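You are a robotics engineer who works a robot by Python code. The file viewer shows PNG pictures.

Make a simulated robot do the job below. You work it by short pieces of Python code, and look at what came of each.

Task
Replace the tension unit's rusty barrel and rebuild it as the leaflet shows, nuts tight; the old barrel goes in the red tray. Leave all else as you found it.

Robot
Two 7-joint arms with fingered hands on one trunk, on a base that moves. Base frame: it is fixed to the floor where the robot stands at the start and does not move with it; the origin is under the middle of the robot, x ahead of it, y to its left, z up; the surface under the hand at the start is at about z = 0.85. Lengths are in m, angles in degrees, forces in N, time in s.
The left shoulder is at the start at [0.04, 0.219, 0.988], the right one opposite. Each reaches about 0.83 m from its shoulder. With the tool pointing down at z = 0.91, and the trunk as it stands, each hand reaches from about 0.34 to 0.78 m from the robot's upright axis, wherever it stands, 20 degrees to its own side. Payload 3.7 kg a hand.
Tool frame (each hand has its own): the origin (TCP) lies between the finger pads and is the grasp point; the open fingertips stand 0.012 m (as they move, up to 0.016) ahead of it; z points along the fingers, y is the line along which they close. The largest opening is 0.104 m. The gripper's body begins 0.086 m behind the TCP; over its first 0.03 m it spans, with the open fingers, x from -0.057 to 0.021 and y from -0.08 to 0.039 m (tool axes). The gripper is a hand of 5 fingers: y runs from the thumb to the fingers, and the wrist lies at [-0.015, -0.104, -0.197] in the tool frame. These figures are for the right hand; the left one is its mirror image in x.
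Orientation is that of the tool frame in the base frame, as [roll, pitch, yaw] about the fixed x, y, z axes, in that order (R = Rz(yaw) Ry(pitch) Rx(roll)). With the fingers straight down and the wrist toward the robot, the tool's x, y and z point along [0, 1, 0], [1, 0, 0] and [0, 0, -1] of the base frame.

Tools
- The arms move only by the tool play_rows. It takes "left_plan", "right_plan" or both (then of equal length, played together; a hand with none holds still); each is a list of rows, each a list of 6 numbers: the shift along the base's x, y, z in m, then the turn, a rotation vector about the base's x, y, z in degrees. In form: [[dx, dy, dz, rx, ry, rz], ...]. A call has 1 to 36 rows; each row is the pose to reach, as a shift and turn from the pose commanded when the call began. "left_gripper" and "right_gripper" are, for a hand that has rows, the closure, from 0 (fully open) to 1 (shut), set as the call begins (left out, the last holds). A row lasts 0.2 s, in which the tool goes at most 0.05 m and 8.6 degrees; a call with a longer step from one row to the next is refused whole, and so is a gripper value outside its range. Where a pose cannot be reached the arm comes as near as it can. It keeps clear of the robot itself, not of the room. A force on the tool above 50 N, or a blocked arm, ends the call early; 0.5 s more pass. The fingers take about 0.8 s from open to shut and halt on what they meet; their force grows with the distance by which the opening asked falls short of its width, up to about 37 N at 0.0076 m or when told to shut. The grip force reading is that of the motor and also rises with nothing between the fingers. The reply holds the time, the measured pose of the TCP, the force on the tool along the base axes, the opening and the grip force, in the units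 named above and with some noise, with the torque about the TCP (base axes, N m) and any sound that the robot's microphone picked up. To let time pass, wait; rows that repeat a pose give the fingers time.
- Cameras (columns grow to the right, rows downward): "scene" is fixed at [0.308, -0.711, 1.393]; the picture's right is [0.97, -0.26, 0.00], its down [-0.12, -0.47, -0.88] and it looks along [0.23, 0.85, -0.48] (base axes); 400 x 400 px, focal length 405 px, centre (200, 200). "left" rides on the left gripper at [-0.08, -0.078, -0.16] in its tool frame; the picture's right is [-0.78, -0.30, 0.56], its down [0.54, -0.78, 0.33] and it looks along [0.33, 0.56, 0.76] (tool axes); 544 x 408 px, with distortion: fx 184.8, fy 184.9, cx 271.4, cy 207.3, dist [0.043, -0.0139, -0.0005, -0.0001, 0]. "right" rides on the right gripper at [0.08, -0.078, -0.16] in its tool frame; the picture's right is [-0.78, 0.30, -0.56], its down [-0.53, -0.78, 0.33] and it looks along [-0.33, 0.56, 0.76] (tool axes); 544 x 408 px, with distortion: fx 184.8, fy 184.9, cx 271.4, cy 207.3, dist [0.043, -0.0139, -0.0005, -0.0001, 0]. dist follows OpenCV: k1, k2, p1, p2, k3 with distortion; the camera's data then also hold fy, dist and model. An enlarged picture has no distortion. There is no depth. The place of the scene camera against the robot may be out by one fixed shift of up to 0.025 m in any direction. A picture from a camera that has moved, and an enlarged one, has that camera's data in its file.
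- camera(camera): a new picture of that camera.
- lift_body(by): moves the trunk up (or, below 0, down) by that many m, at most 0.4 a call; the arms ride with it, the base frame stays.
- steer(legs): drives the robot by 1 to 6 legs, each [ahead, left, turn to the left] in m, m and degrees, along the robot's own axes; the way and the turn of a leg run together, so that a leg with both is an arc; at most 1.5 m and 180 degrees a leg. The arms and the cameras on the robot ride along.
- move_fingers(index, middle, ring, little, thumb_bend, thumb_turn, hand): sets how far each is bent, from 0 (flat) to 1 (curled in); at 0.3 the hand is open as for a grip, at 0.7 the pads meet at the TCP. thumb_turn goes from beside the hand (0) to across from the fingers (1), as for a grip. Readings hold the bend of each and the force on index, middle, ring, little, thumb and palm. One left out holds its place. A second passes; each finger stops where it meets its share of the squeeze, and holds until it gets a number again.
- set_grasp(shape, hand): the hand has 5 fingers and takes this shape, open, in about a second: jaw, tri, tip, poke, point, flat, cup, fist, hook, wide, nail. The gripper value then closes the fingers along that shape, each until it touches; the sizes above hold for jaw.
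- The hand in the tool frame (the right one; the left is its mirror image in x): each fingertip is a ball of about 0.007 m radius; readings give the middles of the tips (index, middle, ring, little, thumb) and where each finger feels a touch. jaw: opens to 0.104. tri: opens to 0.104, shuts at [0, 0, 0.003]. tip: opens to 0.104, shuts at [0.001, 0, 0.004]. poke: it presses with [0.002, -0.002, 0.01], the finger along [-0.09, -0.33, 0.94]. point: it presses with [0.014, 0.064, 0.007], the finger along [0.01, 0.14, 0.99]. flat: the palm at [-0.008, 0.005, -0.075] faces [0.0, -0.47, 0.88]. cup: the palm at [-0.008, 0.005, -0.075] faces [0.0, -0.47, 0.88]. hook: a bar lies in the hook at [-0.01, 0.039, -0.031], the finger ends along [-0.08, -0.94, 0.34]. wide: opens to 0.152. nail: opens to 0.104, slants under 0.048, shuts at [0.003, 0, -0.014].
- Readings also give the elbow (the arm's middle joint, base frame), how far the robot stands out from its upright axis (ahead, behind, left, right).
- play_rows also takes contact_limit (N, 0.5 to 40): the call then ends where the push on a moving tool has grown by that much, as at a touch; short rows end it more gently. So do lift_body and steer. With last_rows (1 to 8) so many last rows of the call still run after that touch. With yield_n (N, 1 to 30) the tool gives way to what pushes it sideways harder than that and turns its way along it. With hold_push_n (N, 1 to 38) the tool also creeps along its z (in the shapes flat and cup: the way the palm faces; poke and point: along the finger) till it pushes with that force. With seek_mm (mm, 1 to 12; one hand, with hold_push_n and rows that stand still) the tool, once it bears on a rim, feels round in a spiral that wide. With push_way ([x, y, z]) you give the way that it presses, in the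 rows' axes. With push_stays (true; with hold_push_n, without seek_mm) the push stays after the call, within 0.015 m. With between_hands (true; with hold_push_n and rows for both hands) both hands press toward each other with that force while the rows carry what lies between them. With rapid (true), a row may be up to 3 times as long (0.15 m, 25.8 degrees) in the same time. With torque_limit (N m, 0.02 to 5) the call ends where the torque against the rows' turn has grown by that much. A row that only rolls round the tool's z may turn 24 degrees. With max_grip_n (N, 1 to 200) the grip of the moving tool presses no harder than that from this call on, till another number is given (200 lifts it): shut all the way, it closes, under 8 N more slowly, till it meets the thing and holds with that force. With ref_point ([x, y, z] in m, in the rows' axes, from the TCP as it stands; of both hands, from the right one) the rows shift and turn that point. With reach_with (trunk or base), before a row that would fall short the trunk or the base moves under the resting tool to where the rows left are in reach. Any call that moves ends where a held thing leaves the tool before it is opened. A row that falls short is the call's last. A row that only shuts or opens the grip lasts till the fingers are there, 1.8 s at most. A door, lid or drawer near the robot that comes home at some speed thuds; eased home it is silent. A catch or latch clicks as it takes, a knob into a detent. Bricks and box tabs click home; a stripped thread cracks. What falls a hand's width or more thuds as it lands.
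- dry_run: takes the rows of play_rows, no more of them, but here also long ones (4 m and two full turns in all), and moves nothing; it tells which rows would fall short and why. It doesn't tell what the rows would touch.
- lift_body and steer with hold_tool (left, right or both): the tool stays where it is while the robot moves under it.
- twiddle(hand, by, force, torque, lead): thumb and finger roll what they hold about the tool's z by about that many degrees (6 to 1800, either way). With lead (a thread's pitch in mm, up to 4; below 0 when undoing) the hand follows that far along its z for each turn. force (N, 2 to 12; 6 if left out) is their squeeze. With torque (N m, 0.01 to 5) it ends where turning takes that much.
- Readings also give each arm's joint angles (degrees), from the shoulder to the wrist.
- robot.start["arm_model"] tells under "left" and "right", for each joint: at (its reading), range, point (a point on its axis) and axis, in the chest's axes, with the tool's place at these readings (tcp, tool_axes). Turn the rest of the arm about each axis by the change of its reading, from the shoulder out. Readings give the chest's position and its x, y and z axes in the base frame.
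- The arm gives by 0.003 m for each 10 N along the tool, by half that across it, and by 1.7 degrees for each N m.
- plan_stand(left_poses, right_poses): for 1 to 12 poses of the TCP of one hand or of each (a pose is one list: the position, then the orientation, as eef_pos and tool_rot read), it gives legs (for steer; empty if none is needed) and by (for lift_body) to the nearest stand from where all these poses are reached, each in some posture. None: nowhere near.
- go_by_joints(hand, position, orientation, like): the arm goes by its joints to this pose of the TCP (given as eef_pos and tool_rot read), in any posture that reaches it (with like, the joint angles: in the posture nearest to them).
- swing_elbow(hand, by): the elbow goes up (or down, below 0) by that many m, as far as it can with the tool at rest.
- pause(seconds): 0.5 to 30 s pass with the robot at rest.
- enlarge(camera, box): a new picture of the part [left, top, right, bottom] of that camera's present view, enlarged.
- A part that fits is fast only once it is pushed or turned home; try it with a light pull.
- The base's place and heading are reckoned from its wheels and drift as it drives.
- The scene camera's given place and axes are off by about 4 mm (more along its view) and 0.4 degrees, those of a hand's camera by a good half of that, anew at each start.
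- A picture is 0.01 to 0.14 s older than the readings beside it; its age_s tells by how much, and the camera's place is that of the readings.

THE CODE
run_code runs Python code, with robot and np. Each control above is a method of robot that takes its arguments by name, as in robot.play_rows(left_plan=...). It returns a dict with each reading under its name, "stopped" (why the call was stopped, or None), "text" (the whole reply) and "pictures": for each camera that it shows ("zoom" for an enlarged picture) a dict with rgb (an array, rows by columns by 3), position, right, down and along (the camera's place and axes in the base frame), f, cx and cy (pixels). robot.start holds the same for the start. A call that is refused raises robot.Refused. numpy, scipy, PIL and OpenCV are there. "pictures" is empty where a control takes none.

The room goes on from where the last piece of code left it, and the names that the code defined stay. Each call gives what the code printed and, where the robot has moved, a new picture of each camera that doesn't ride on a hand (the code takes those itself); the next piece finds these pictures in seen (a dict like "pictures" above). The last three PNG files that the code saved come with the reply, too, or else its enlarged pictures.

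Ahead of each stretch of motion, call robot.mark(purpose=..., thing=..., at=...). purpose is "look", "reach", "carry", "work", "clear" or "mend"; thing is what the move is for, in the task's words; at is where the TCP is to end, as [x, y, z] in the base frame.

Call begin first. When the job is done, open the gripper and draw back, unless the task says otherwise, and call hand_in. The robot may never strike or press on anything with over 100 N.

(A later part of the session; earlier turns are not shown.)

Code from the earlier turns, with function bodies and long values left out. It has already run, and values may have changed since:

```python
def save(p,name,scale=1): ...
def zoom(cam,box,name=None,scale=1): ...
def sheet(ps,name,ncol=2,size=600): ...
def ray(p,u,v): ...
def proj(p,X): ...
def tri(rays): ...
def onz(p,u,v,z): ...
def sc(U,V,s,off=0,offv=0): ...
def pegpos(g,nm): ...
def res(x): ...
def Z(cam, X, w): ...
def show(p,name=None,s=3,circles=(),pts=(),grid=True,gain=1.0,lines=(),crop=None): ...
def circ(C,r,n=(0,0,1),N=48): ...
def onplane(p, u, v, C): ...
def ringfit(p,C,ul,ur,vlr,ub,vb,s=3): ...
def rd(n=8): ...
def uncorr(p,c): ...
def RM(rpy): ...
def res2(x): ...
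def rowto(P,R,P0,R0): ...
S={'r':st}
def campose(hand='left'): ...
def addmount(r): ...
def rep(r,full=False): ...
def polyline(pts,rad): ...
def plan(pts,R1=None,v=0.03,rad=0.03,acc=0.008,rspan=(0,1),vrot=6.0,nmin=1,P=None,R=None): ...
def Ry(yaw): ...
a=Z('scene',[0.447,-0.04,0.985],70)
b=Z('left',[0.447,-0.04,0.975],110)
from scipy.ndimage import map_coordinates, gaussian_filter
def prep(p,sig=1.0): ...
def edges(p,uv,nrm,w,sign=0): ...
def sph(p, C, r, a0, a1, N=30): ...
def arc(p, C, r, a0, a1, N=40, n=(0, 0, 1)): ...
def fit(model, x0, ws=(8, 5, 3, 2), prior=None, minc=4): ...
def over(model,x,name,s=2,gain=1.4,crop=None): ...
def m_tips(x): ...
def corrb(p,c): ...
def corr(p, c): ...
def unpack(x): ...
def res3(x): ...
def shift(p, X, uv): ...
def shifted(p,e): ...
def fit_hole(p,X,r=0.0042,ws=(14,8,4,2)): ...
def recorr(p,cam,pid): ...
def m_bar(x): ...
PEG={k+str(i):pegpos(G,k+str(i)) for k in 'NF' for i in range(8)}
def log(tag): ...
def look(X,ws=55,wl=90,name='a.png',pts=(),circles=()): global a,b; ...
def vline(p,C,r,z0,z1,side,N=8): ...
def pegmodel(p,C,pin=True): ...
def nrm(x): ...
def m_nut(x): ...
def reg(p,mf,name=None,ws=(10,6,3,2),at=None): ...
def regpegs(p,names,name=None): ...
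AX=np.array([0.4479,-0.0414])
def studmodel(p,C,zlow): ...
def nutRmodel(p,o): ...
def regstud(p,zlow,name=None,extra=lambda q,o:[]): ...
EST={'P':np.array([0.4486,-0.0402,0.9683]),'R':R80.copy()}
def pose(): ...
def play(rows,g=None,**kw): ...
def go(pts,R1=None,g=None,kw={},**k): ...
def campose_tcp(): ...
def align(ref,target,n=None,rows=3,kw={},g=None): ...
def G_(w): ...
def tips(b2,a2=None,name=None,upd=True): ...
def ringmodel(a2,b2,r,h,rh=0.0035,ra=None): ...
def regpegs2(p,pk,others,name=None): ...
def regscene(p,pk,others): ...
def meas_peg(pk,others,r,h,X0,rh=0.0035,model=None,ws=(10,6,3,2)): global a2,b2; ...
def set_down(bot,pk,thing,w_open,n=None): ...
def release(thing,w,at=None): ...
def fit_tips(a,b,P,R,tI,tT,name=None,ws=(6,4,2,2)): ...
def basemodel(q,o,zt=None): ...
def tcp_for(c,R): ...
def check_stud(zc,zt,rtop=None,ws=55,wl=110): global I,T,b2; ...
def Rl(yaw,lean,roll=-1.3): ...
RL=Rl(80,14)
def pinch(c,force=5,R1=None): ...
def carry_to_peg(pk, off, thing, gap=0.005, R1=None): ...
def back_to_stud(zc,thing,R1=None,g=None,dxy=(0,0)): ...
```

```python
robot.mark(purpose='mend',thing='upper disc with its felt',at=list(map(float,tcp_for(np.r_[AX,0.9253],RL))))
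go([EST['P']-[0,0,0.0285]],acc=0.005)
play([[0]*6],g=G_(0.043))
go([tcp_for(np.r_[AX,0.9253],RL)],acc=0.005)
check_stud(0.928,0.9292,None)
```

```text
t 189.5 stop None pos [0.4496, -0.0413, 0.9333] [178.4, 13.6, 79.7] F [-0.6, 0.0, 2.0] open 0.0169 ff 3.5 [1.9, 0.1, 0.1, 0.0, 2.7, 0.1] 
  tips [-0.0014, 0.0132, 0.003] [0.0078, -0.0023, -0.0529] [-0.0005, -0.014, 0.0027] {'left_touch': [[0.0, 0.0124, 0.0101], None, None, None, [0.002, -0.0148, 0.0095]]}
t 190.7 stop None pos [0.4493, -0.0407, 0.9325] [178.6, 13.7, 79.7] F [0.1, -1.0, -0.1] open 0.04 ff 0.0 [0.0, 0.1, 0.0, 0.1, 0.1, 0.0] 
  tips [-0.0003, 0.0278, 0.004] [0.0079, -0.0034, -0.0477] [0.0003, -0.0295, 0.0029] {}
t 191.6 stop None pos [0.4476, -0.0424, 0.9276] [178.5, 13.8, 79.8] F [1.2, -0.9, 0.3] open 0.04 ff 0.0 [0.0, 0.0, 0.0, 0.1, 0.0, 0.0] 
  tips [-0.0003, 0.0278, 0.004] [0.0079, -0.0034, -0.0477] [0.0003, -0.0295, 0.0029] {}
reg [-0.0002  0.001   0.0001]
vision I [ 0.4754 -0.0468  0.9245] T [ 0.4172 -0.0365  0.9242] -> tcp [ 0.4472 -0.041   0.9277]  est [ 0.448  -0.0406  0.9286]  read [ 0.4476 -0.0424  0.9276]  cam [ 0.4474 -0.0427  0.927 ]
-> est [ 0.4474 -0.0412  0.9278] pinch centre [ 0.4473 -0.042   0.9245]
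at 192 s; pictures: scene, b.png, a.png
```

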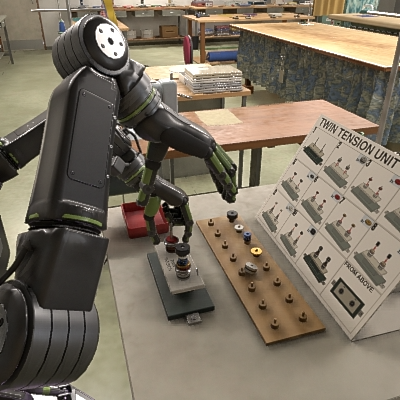

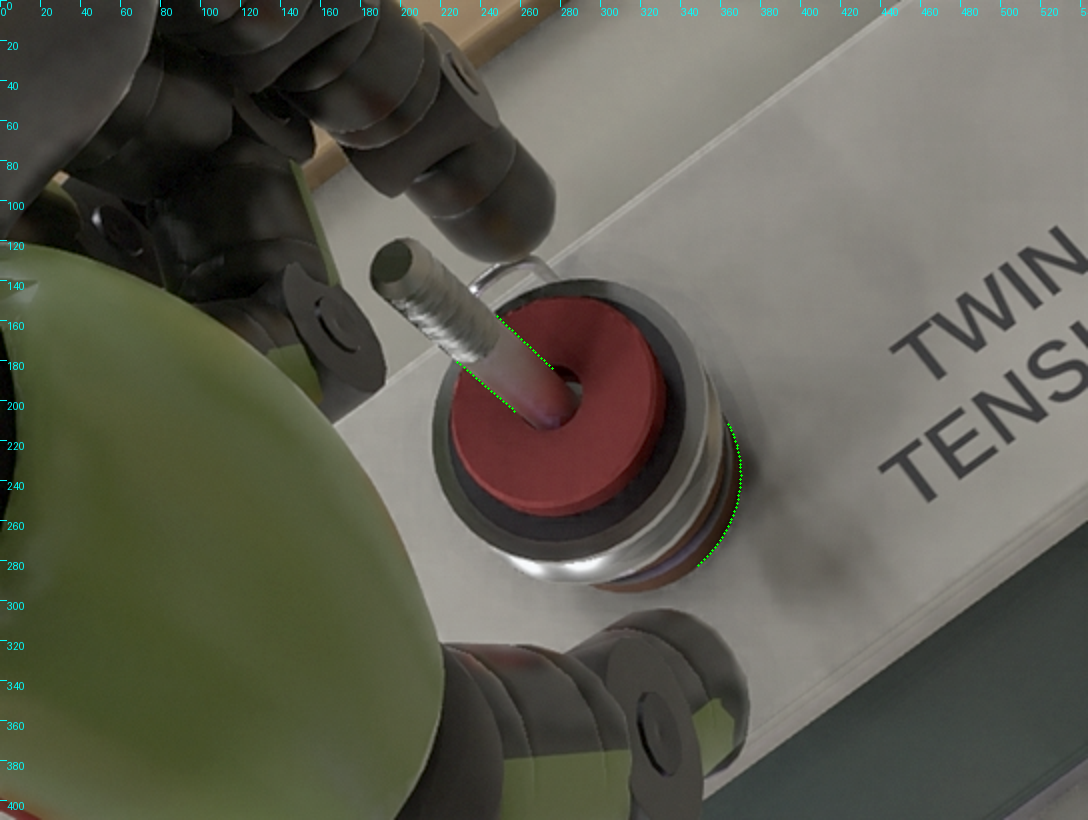

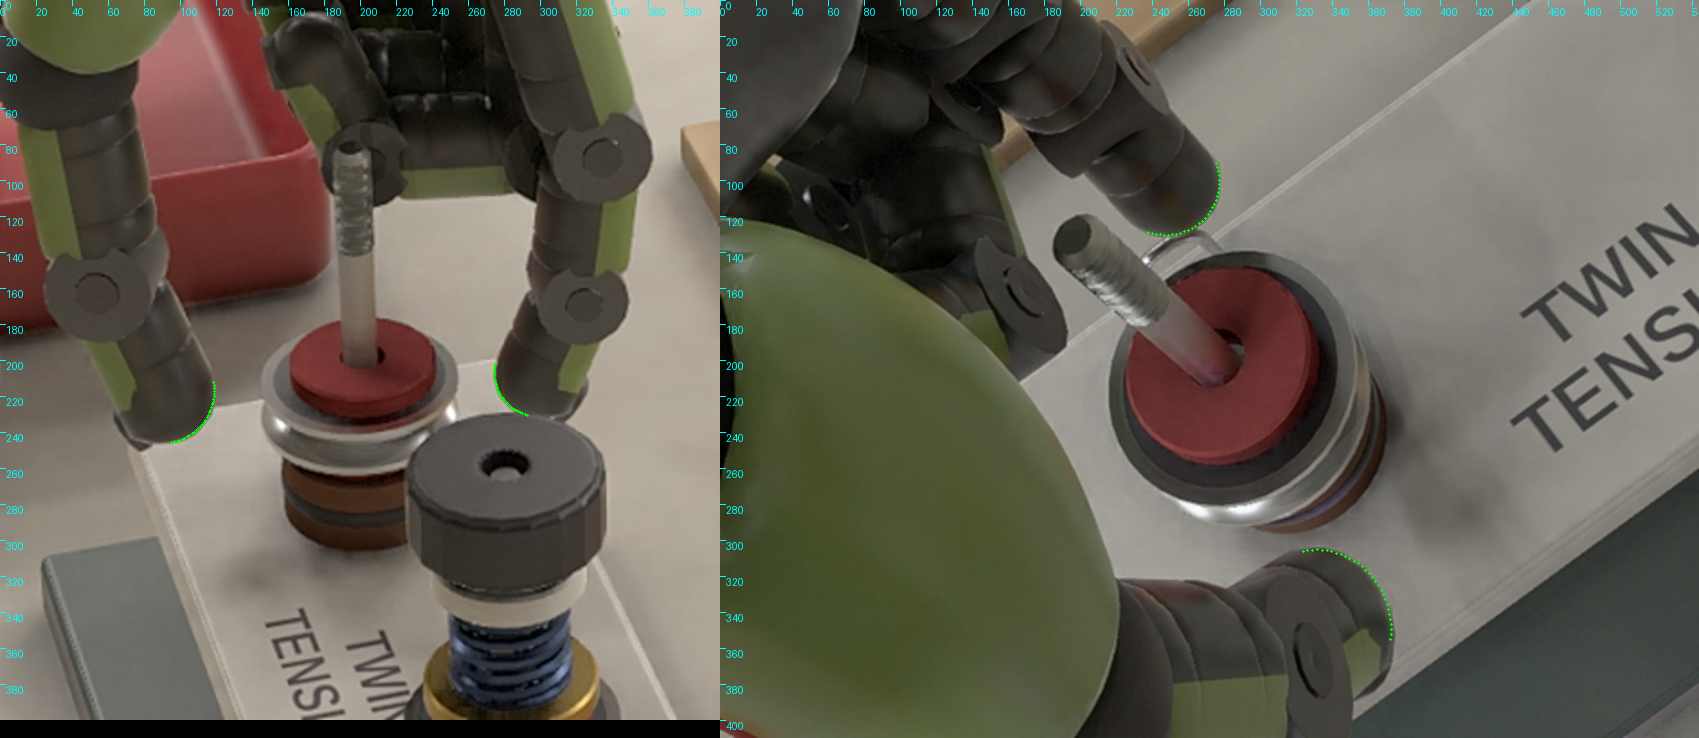

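```python
r=pinch(np.r_[AX+[0.0002,0.0],0.9251],force=4.5)
look(np.r_[AX,0.928],45,90,name='b.png')
robot.mark(purpose='carry',thing='upper disc with its felt',at=[float(PEG['N1'][0]),float(PEG['N1'][1]),0.876])
if r['left_opening']>0.02:
    go([EST['P']+[0,0,0.016]],acc=0.004)
    look(np.r_[AX,0.935],45,90)
```

```text
t 193.1 stop None pos [0.4486, -0.0406, 0.9287] [178.5, 13.8, 79.8] F [1.4, 0.4, -0.9] open 0.0256 ff 3.6 [5.5, 0.0, 0.0, 0.0, 3.6, 0.1] 
  tips [0.0002, 0.0183, 0.0041] [0.0081, -0.0032, -0.0534] [0.0, -0.0219, 0.0032] {'left_touch': [[-0.0001, 0.0135, 0.0043], None, None, None, [0.001, -0.016, 0.0036]]}
t 194.4 stop None pos [0.4506, -0.0419, 0.9437] [178.5, 13.7, 79.8] F [1.1, 0.1, -0.4] open 0.0255 ff 5.0 [4.6, 0.1, 0.0, 0.0, 4.3, 0.1] 
  tips [0.0002, 0.0183, 0.0041] [0.0079, -0.0027, -0.0554] [0.0, -0.0219, 0.0032] {'left_touch': [[-0.0006, 0.013, 0.0044], None, None, None, [0.001, -0.0167, 0.0028]]}
at 194 s; pictures: scene, b.png, a.png
```

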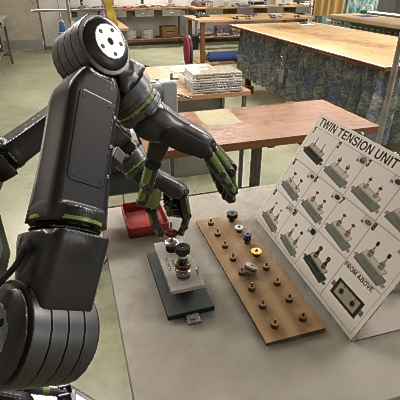

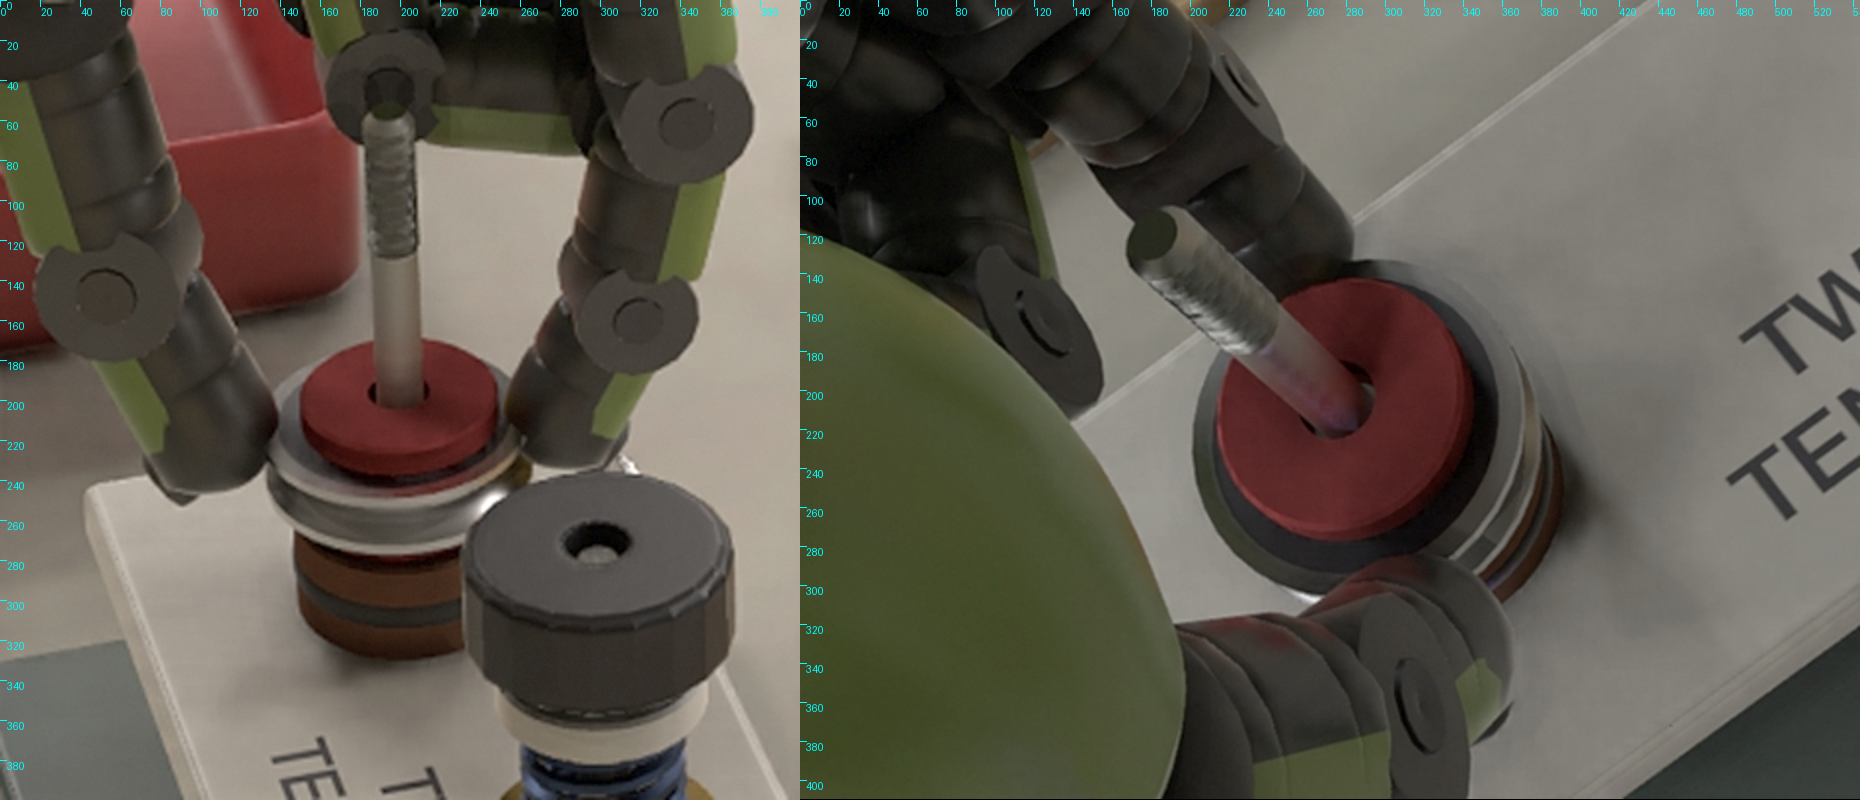

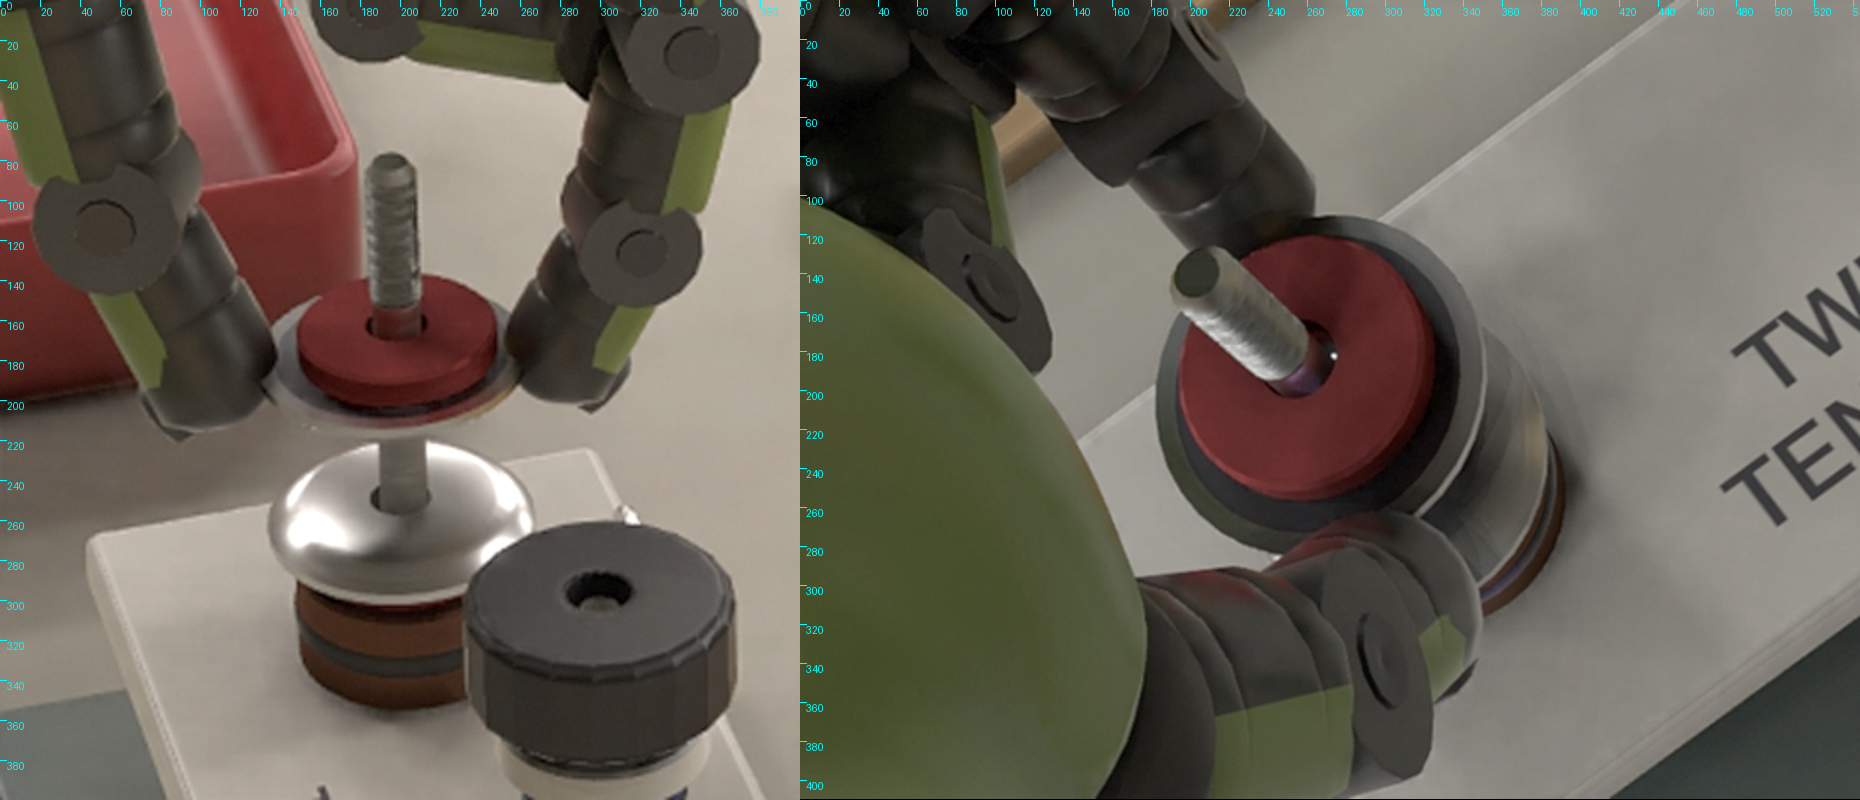

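```python
off=np.r_[AX+[-0.0003,0],0.921+0.016]-EST['P']; print(off)
def carry_to_peg(pk,off,thing,gap=0.005,R1=None,v=0.032,acc=0.005):
    P,R=pose(); F=PEG[pk]; off=np.array(off); ztop=0.967-off[2]+0.005; E=F-off
    robot.mark(purpose='carry',thing=thing,at=list(map(float,E-[0,0,0.0085])))
    u=(F-P)[:2]; u/=np.linalg.norm(u)
    pts=[[P[0],P[1],ztop+0.015],[*(P[:2]+u*0.05),ztop+0.012],E+[0,0,0.058],E+[0,0,gap]]
    return go(pts,R1,v=v,rad=[(0.015,0.025),(0.025,0.04),(0.05,0.03)],acc=acc,rspan=(0.35,0.9))
r=carry_to_peg('N0',off,'upper disc with its felt',v=0.022,acc=0.003); F=PEG['N0']
look(F+[0,0,0.008],45,120,pts=[EST['P']+off+[0,0,0.008]],name='b.png')
def pairmodel(a2,b2,r,h,rh):
    def m(x):
        n=nrm(x[3:5]); C=x[:3]; D=C-n*0.0041+np.r_[x[5:7],0] if len(x)>5 else C-n*0.0041
        return ringmodel(a2,b2,0.0114,0.004)(x)+[(a2,arc(a2,D-n*0.0012,0.0155,-50,50,n=n),0),(b2,arc(b2,D,0.0155,190,250,n=n),0),(b2,arc(b2,D-n*0.0006,0.0155,15,70,n=n),0)]
    return m
b2,e=regpegs2(b,'N0',['N1']); a2,e2=regscene(a,'N0',[]); print(e,e2)
m=pairmodel(a2,b2,0,0,0); x=fit(m,np.r_[EST['P']+off+[0,0,0.008],0,0,0,0],prior=[.02]*3+[.0005]*2+[.001]*2); n=nrm(x[3:5]); over(m,x,'a.png',1.9)
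bot=x[:3]-n*0.0081+np.r_[x[5:7],0]; print(x,n,'disc bottom-peg',(bot-F)*1000,'felt-peg',(x[:3]-F)*1000)
```

```text
[-0.0006 -0.0008 -0.0074]
t 195.8 stop stopped in row 5 (left hand): the held thing left the tool; the commanded pose is now the measured one pos [0.4499, -0.0419, 0.9613] [178.6, 13.7, 79.6] F [-0.8, -0.8, 0.4] open 0.0161 ff 4.5 [0.1, 0.0, 0.0, 0.0, 0.0, 0.0] 
  tips [-0.0008, 0.009, 0.0026] [0.0078, -0.0034, -0.0556] [0.0001, -0.0135, 0.0015] {}
[-0.0015 -0.0026 -0.0029] [-0.0001  0.     -0.0001]
[ 0.4485 -0.0429  0.9617  0.      0.      0.      0.    ] [0. 0. 1.] disc bottom-peg [-123.9703 -136.4143   77.007 ] felt-peg [-123.9703 -136.4143   85.107 ]
at 196 s; pictures: scene, b.png, a.png
```

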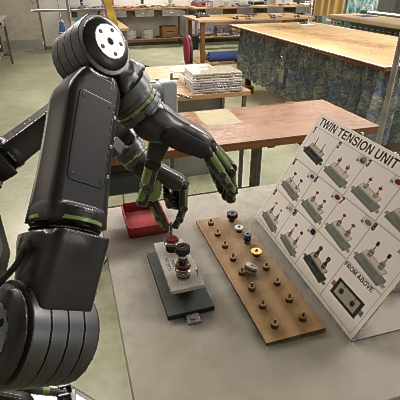

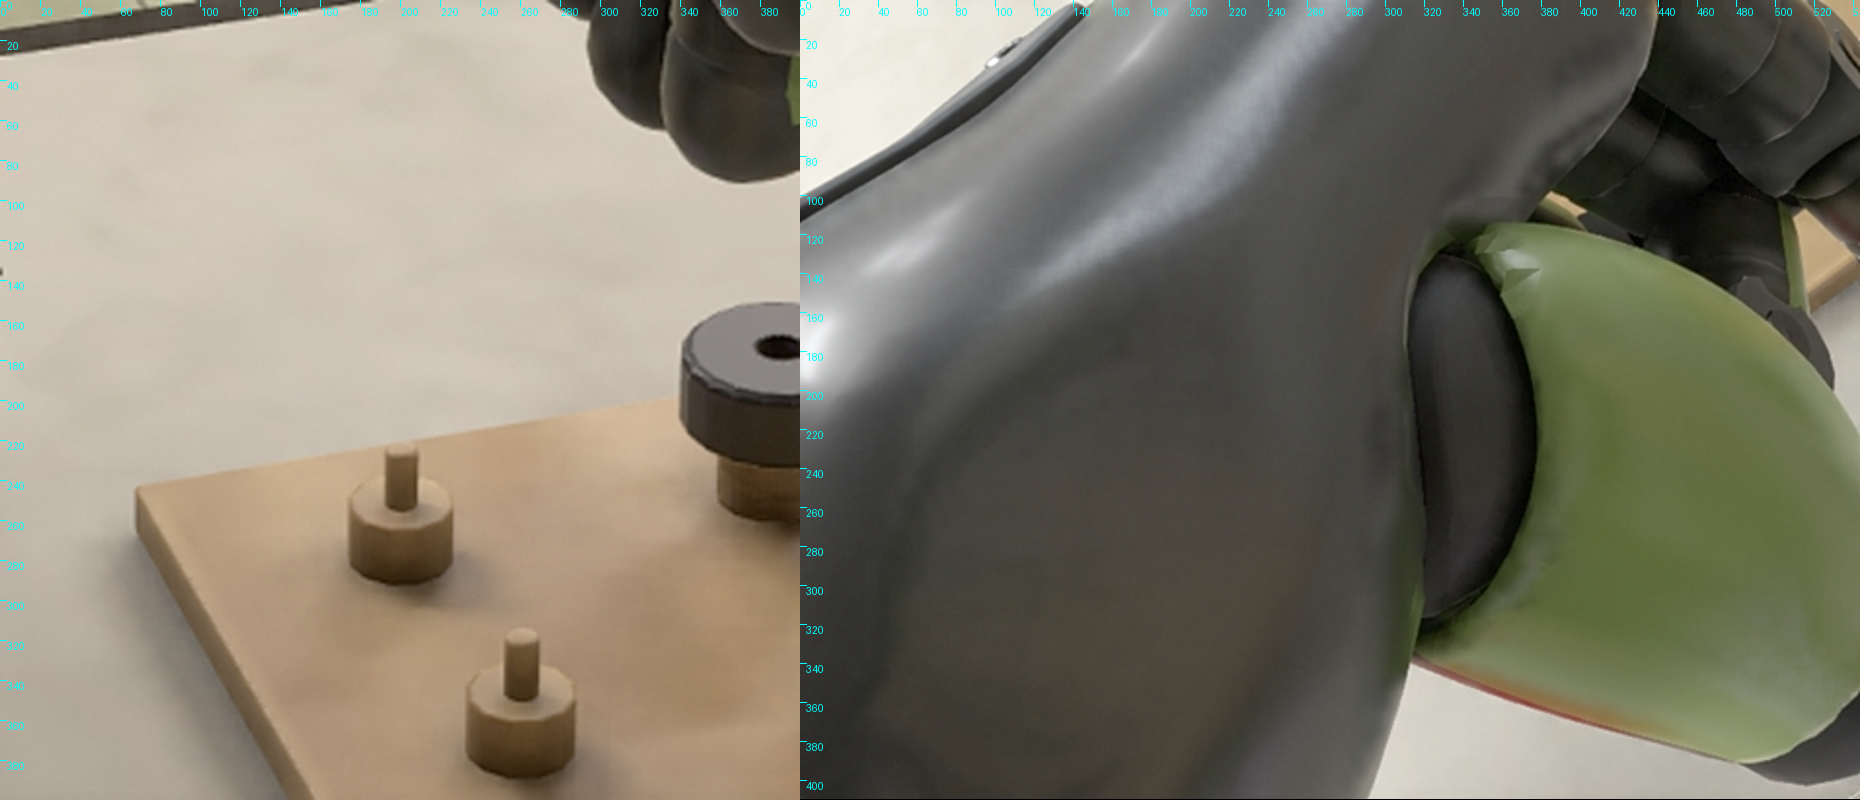

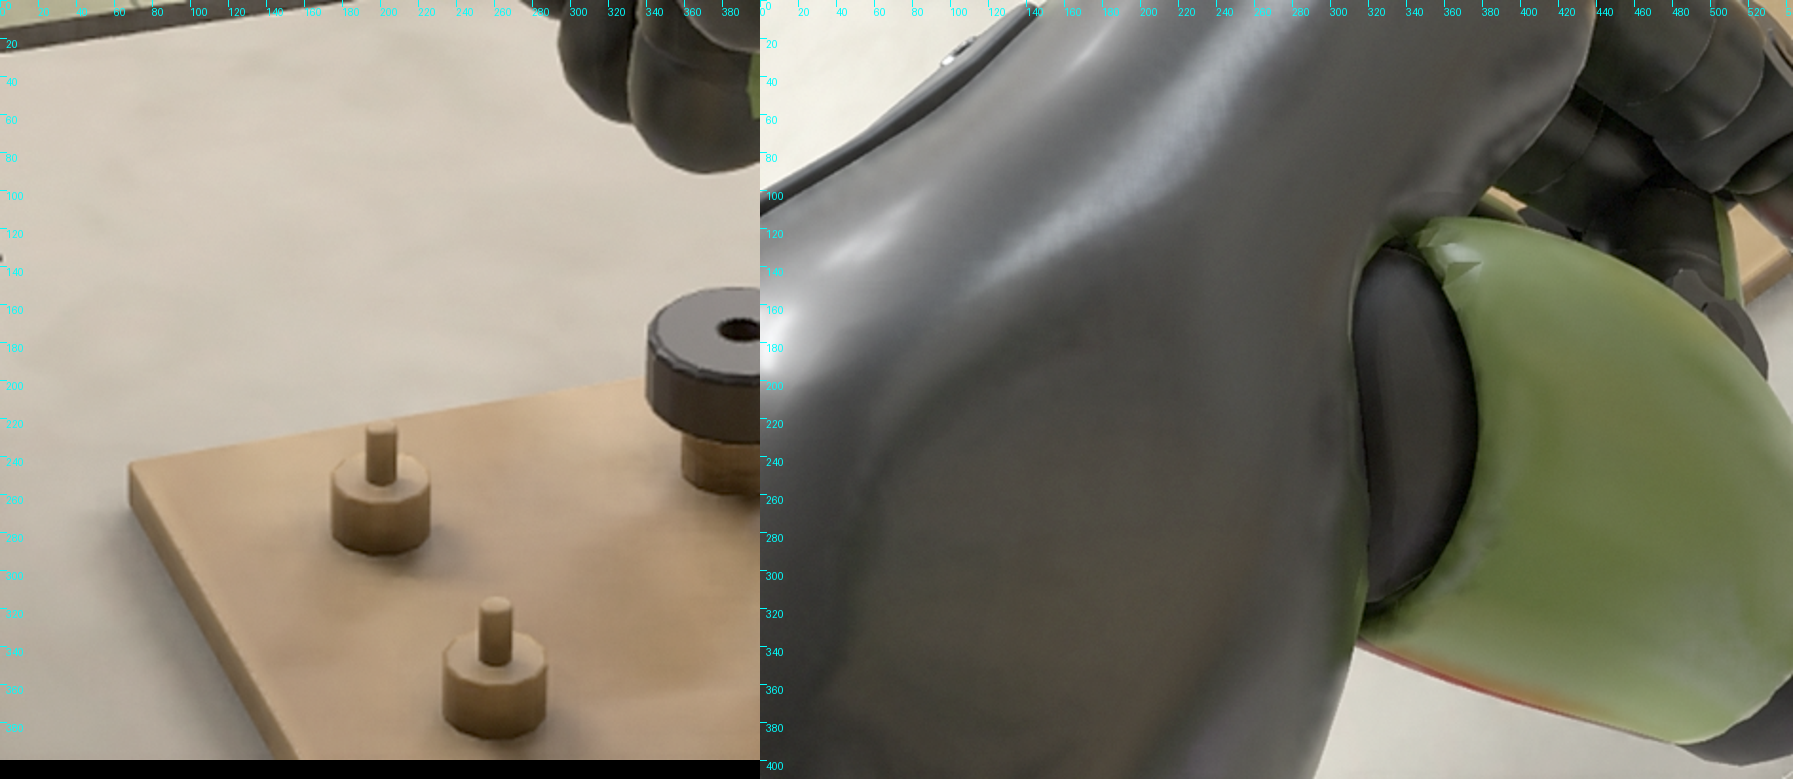

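```python
print(S['r']['text'])
look(np.r_[AX,0.945],50,110)
```

```text
time: 195.8
left_eef_pos: [0.4499, -0.0419, 0.9613]
left_tool_rot: [178.6, 13.7, 79.6]
left_force: [-0.8, -0.8, 0.4]
left_wrist_torque: [0.03, 0.02, -0.03]
left_opening: 0.0161
left_finger_force: 4.5
left_shape: tip
left_bend: [0.7, 0.99, 1.0, 1.0, 0.63, 1.0]
left_finger forces: [0.1, 0.0, 0.0, 0.0, 0.0, 0.0]
left_fingertips: [[-0.0008, 0.009, 0.0026], [0.0078, -0.0034, -0.0556], [0.0252, -0.0044, -0.0631], [0.0357, -0.0065, -0.0694], [0.0001, -0.0135, 0.0015]]
left_joint angles: [119.6, 23.5, -92.9, 107.5, 83.1, -69.4, 84.4]
left_elbow: [0.297, 0.3255, 1.1374]
right_eef_pos: [0.4379, -0.2281, 1.1274]
right_tool_rot: [-179.8, -0.1, 90.0]
right_force: [0.3, -0.1, -0.2]
right_wrist_torque: [0.0, -0.02, 0.0]
right_opening: 0.104
right_finger_force: 0.2
right_shape: jaw
right_bend: [0.3, 0.3, 0.3, 0.3, 0.3, 0.97]
right_finger forces: [0.0, 0.0, 0.0, 0.0, 0.0, 0.1]
right_fingertips: [[0.0065, 0.0582, 0.0032], [-0.0106, 0.0595, 0.0038], [-0.0282, 0.0588, 0.0005], [-0.0432, 0.0567, -0.0188], [0.0005, -0.0587, 0.0028]]
right_joint angles: [117.5, 43.3, -58.7, 94.2, -95.6, 115.1, -132.3]
right_elbow: [0.2487, -0.4251, 1.1091]
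left joints allow a turn about the tool's z of: [160.0, -130.0]
trunk travel left (down, up): [-0.226, 0.245]
robot x, y, heading: [-0.0017, -0.0001, -0.1]
stands out: [0.514, 0.427, 0.384, 0.504]
chest position: [0.0016, -0.0001, 0.989]
chest axes: [[1.0, 0.0, -0.0017], [0.0, 1.0, 0.0009], [0.0017, -0.0009, 1.0]]
stopped in row 5 (left hand): the held thing left the tool; the commanded pose is now the measured one
at 196 s; pictures: a.png
```

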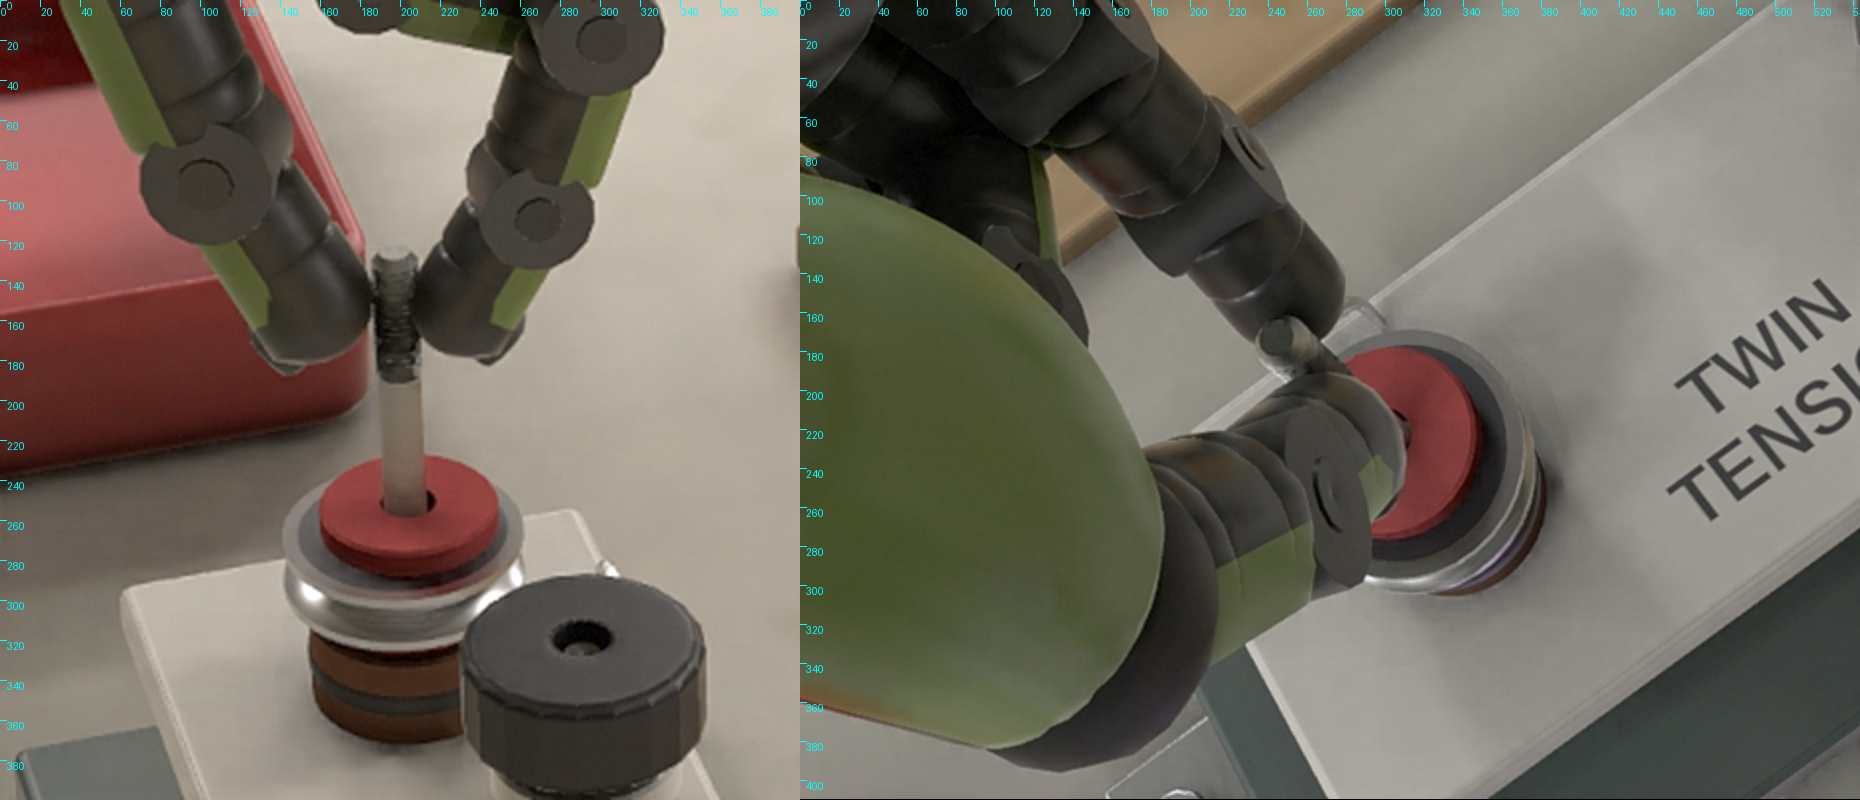

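```python
EST['R']=RL.copy(); print(EST['P'])
robot.mark(purpose='mend',thing='upper disc with its felt',at=list(map(float,tcp_for(np.r_[AX,0.9245],RL))))
go([tcp_for(np.r_[AX+[0.001,0],0.925],RL)],g=G_(0.043),acc=0.004)
check_stud(0.928,0.9292,None)
```

```text
[ 0.4491 -0.0421  0.9611]
t 198.1 stop None pos [0.4493, -0.0403, 0.9287] [178.4, 13.7, 79.5] F [-0.1, -0.6, -0.5] open 0.043 ff 0.0 [0.1, 0.0, 0.1, 0.1, 0.0, 0.0] 
  tips [-0.0002, 0.0274, 0.004] [0.0078, -0.0031, -0.0468] [0.0008, -0.0285, 0.0025] {}
reg [-0.0003  0.0021  0.0002]
vision I [ 0.4761 -0.0445  0.9259] T [ 0.4213 -0.0347  0.9271] -> tcp [ 0.4493 -0.0392  0.9297]  est [ 0.449  -0.0406  0.9283]  read [ 0.4493 -0.0403  0.9287]  cam [ 0.4491 -0.041   0.9276]
-> est [ 0.4492 -0.0398  0.9291] pinch centre [ 0.4491 -0.0406  0.9258]
at 198 s; pictures: scene, b.png, a.png
```

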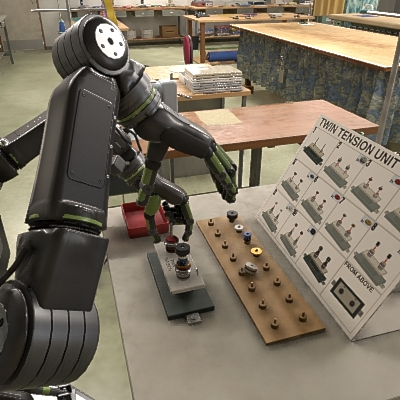

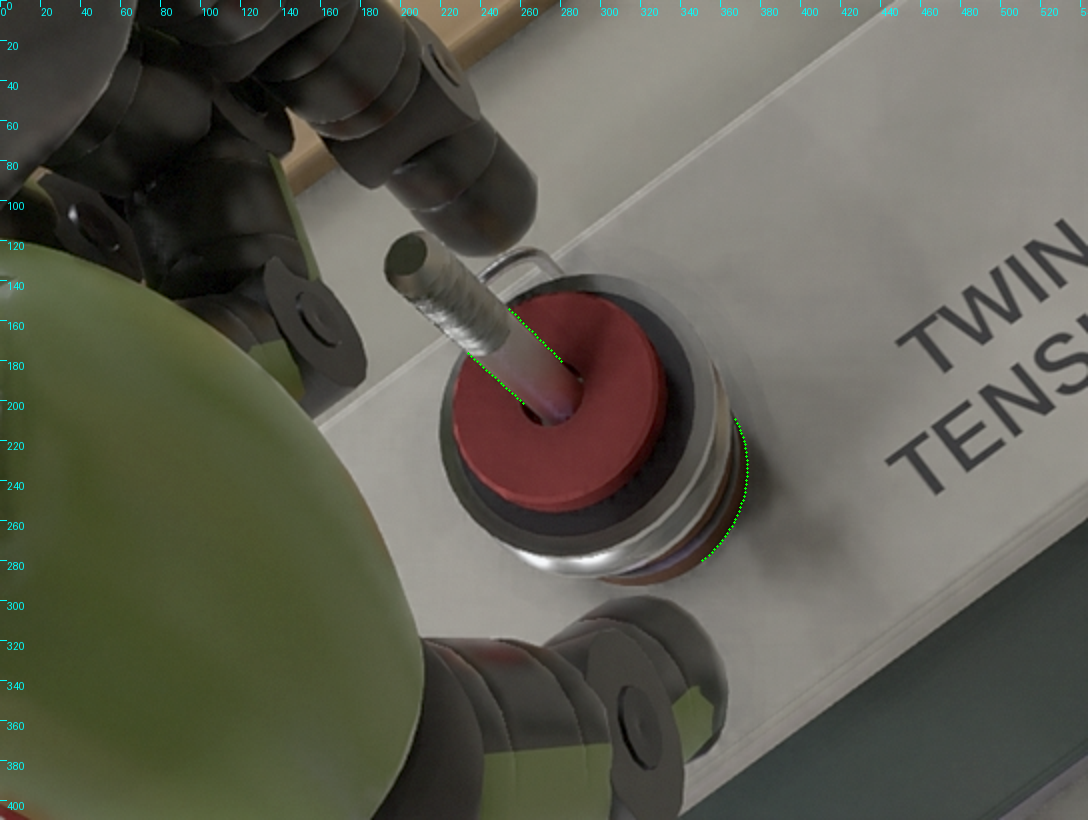

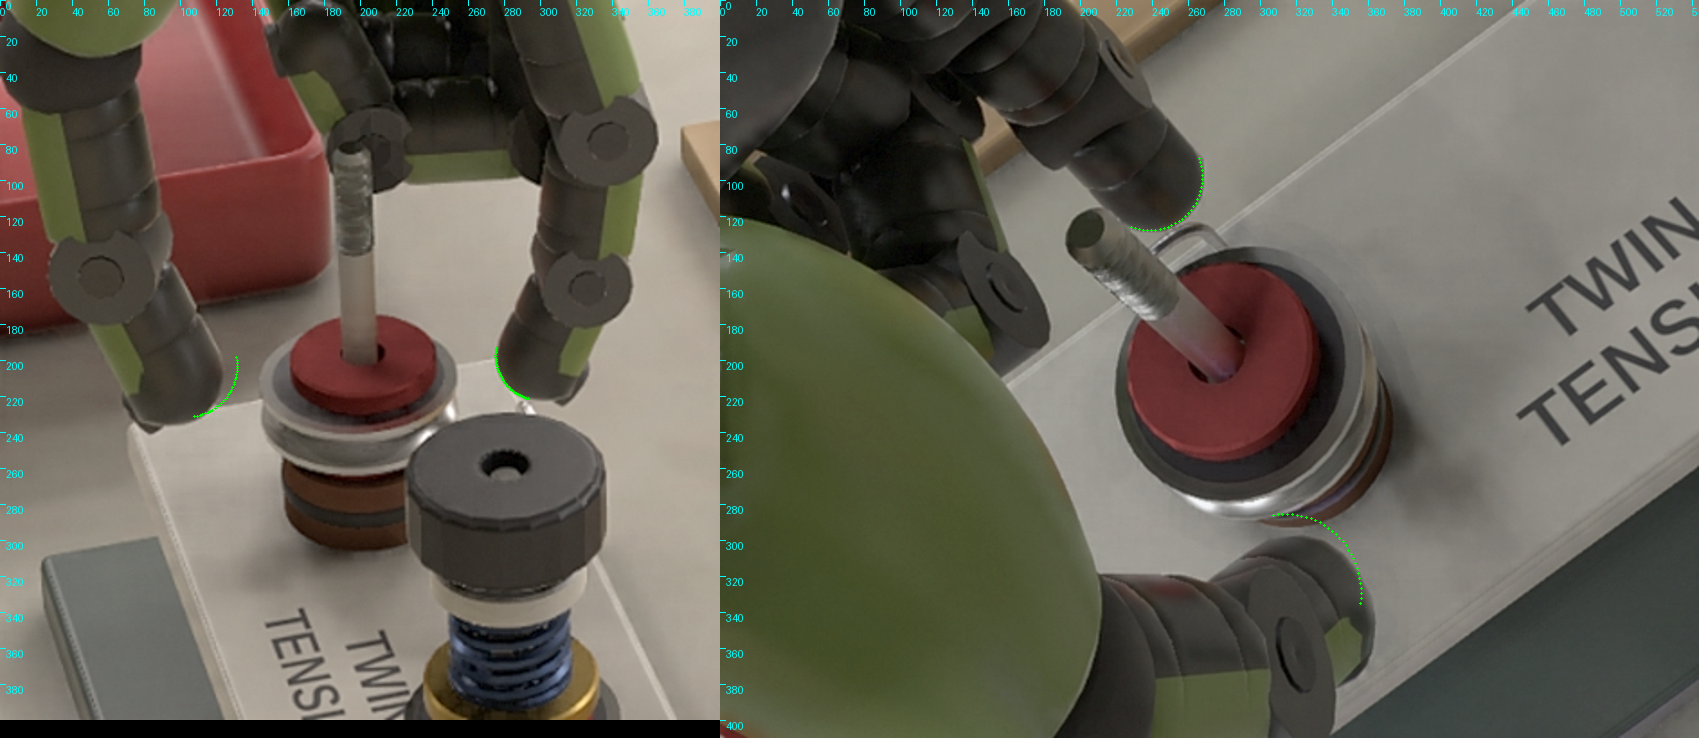

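```python
def fit_tips(a,b,P,R,tI,tT,name=None,ws=(6,4,2,2)):
    out=[]
    for t0,arcs in ((tI,((a,0.007,105,190),(b,0.0068,-20,110))),(tT,((a,0.008,-10,80),(b,0.0079,-100,10)))):
        C0=P+R@t0; m=lambda x:[(p,sph(p,C0+x,r_,a0_,a1_),1) for p,r_,a0_,a1_ in arcs]
        best=None
        for dx in (-0.002,0,0.002):
            for dz in (-0.001,0.001):
                x0=R@np.array([0,dx,dz]); x=fit(lambda y:m(y),x0,ws=ws,prior=[.003]*3)
                sc_=0
                for p,(Pp,n),sg in m(x):
                    uv=proj(p,Pp); nn=proj(p,Pp+1e-4*n)-uv; nn/=np.linalg.norm(nn,axis=1)[:,None]
                    g=prep(p); f=lambda k:sum(map_coordinates(c_,[(uv+k*nn)[:,1],(uv+k*nn)[:,0]],order=1) for c_ in g)/3
                    sc_+=np.mean(np.clip(f(2)-f(-2),0,30))
                if best is None or sc_>best[0]: best=(sc_,x)
        out.append(C0+best[1])
    if name:
        I,Tb=out; over(lambda x:[(a,sph(a,I,0.007,105,190),1),(a,sph(a,Tb,0.0080,-10,80),1),(b,sph(b,I,0.0068,-20,110),1),(b,sph(b,Tb,0.0079,-100,10),1)],None,name,1.8)
    return out
I,T=tips(b2,name='a.png',upd=False)
```

```text
vision I [ 0.4762 -0.0444  0.9258] T [ 0.4189 -0.0343  0.9259] -> tcp [ 0.4481 -0.039   0.9291]  est [ 0.4492 -0.0398  0.9291]  read [ 0.4493 -0.0403  0.9287]  cam [ 0.4491 -0.041   0.9276]
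at 198 s; pictures: a.png
```

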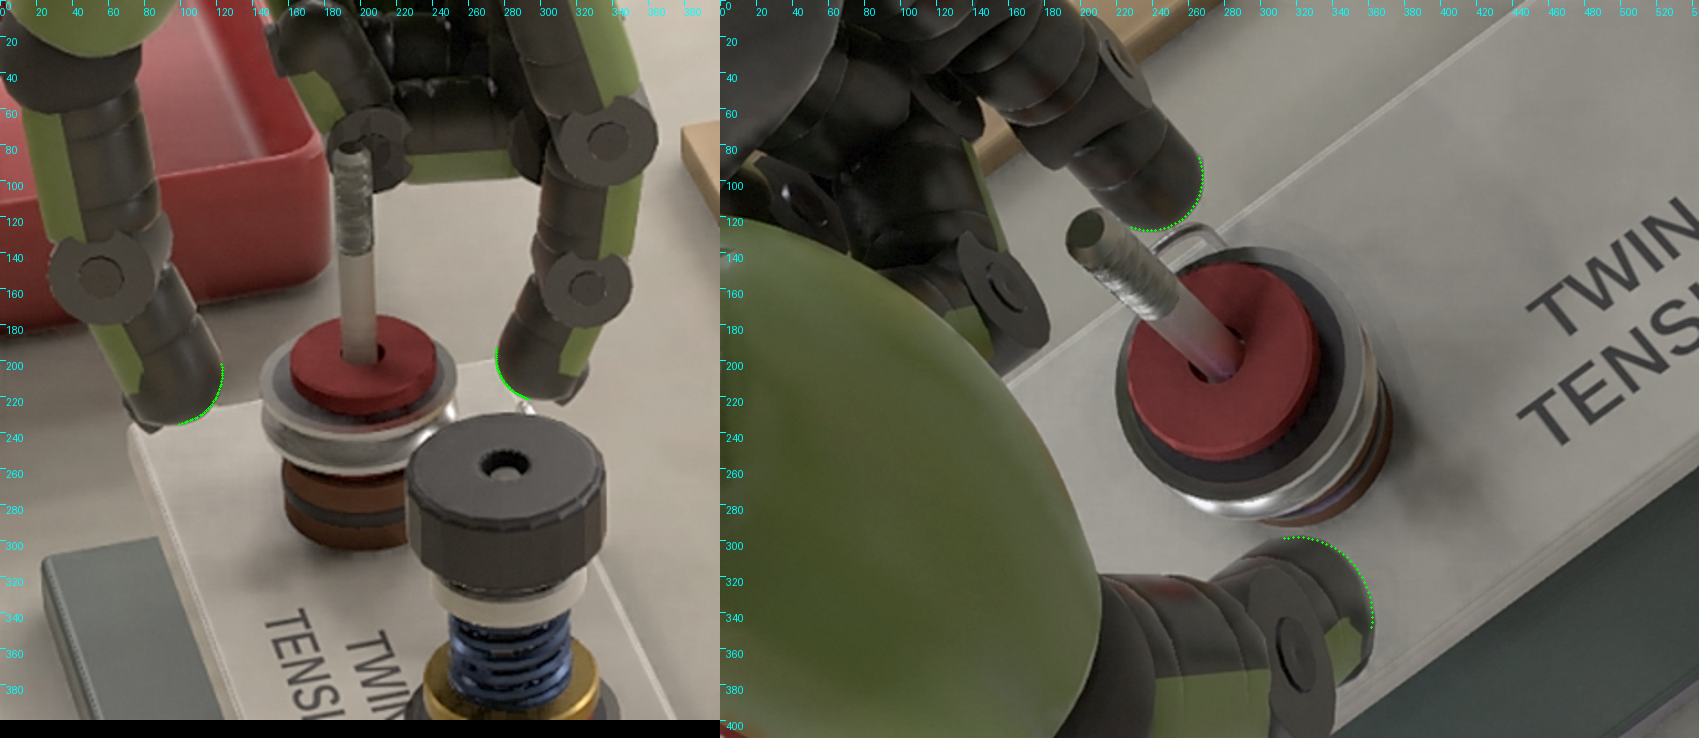

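```python
EST['P']=np.array([0.4484,-0.0393,0.9290])
r=pinch(np.r_[AX+[0.001,-0.0002],0.9242],force=6)
look(np.r_[AX,0.928],45,90)
```

```text
t 199.6 stop None pos [0.4494, -0.0419, 0.9279] [178.6, 13.7, 79.7] F [0.5, 0.6, 0.3] open 0.0271 ff 5.9 [5.1, 0.0, 0.1, 0.0, 5.1, 0.0] 
  tips [-0.0003, 0.0174, 0.004] [0.0078, -0.0033, -0.0503] [0.0, -0.0218, 0.0033] {'left_touch': [[0.0002, 0.0134, 0.0032], None, None, None, [-0.0004, -0.0158, 0.0033]]}
at 200 s; pictures: scene, a.png
```

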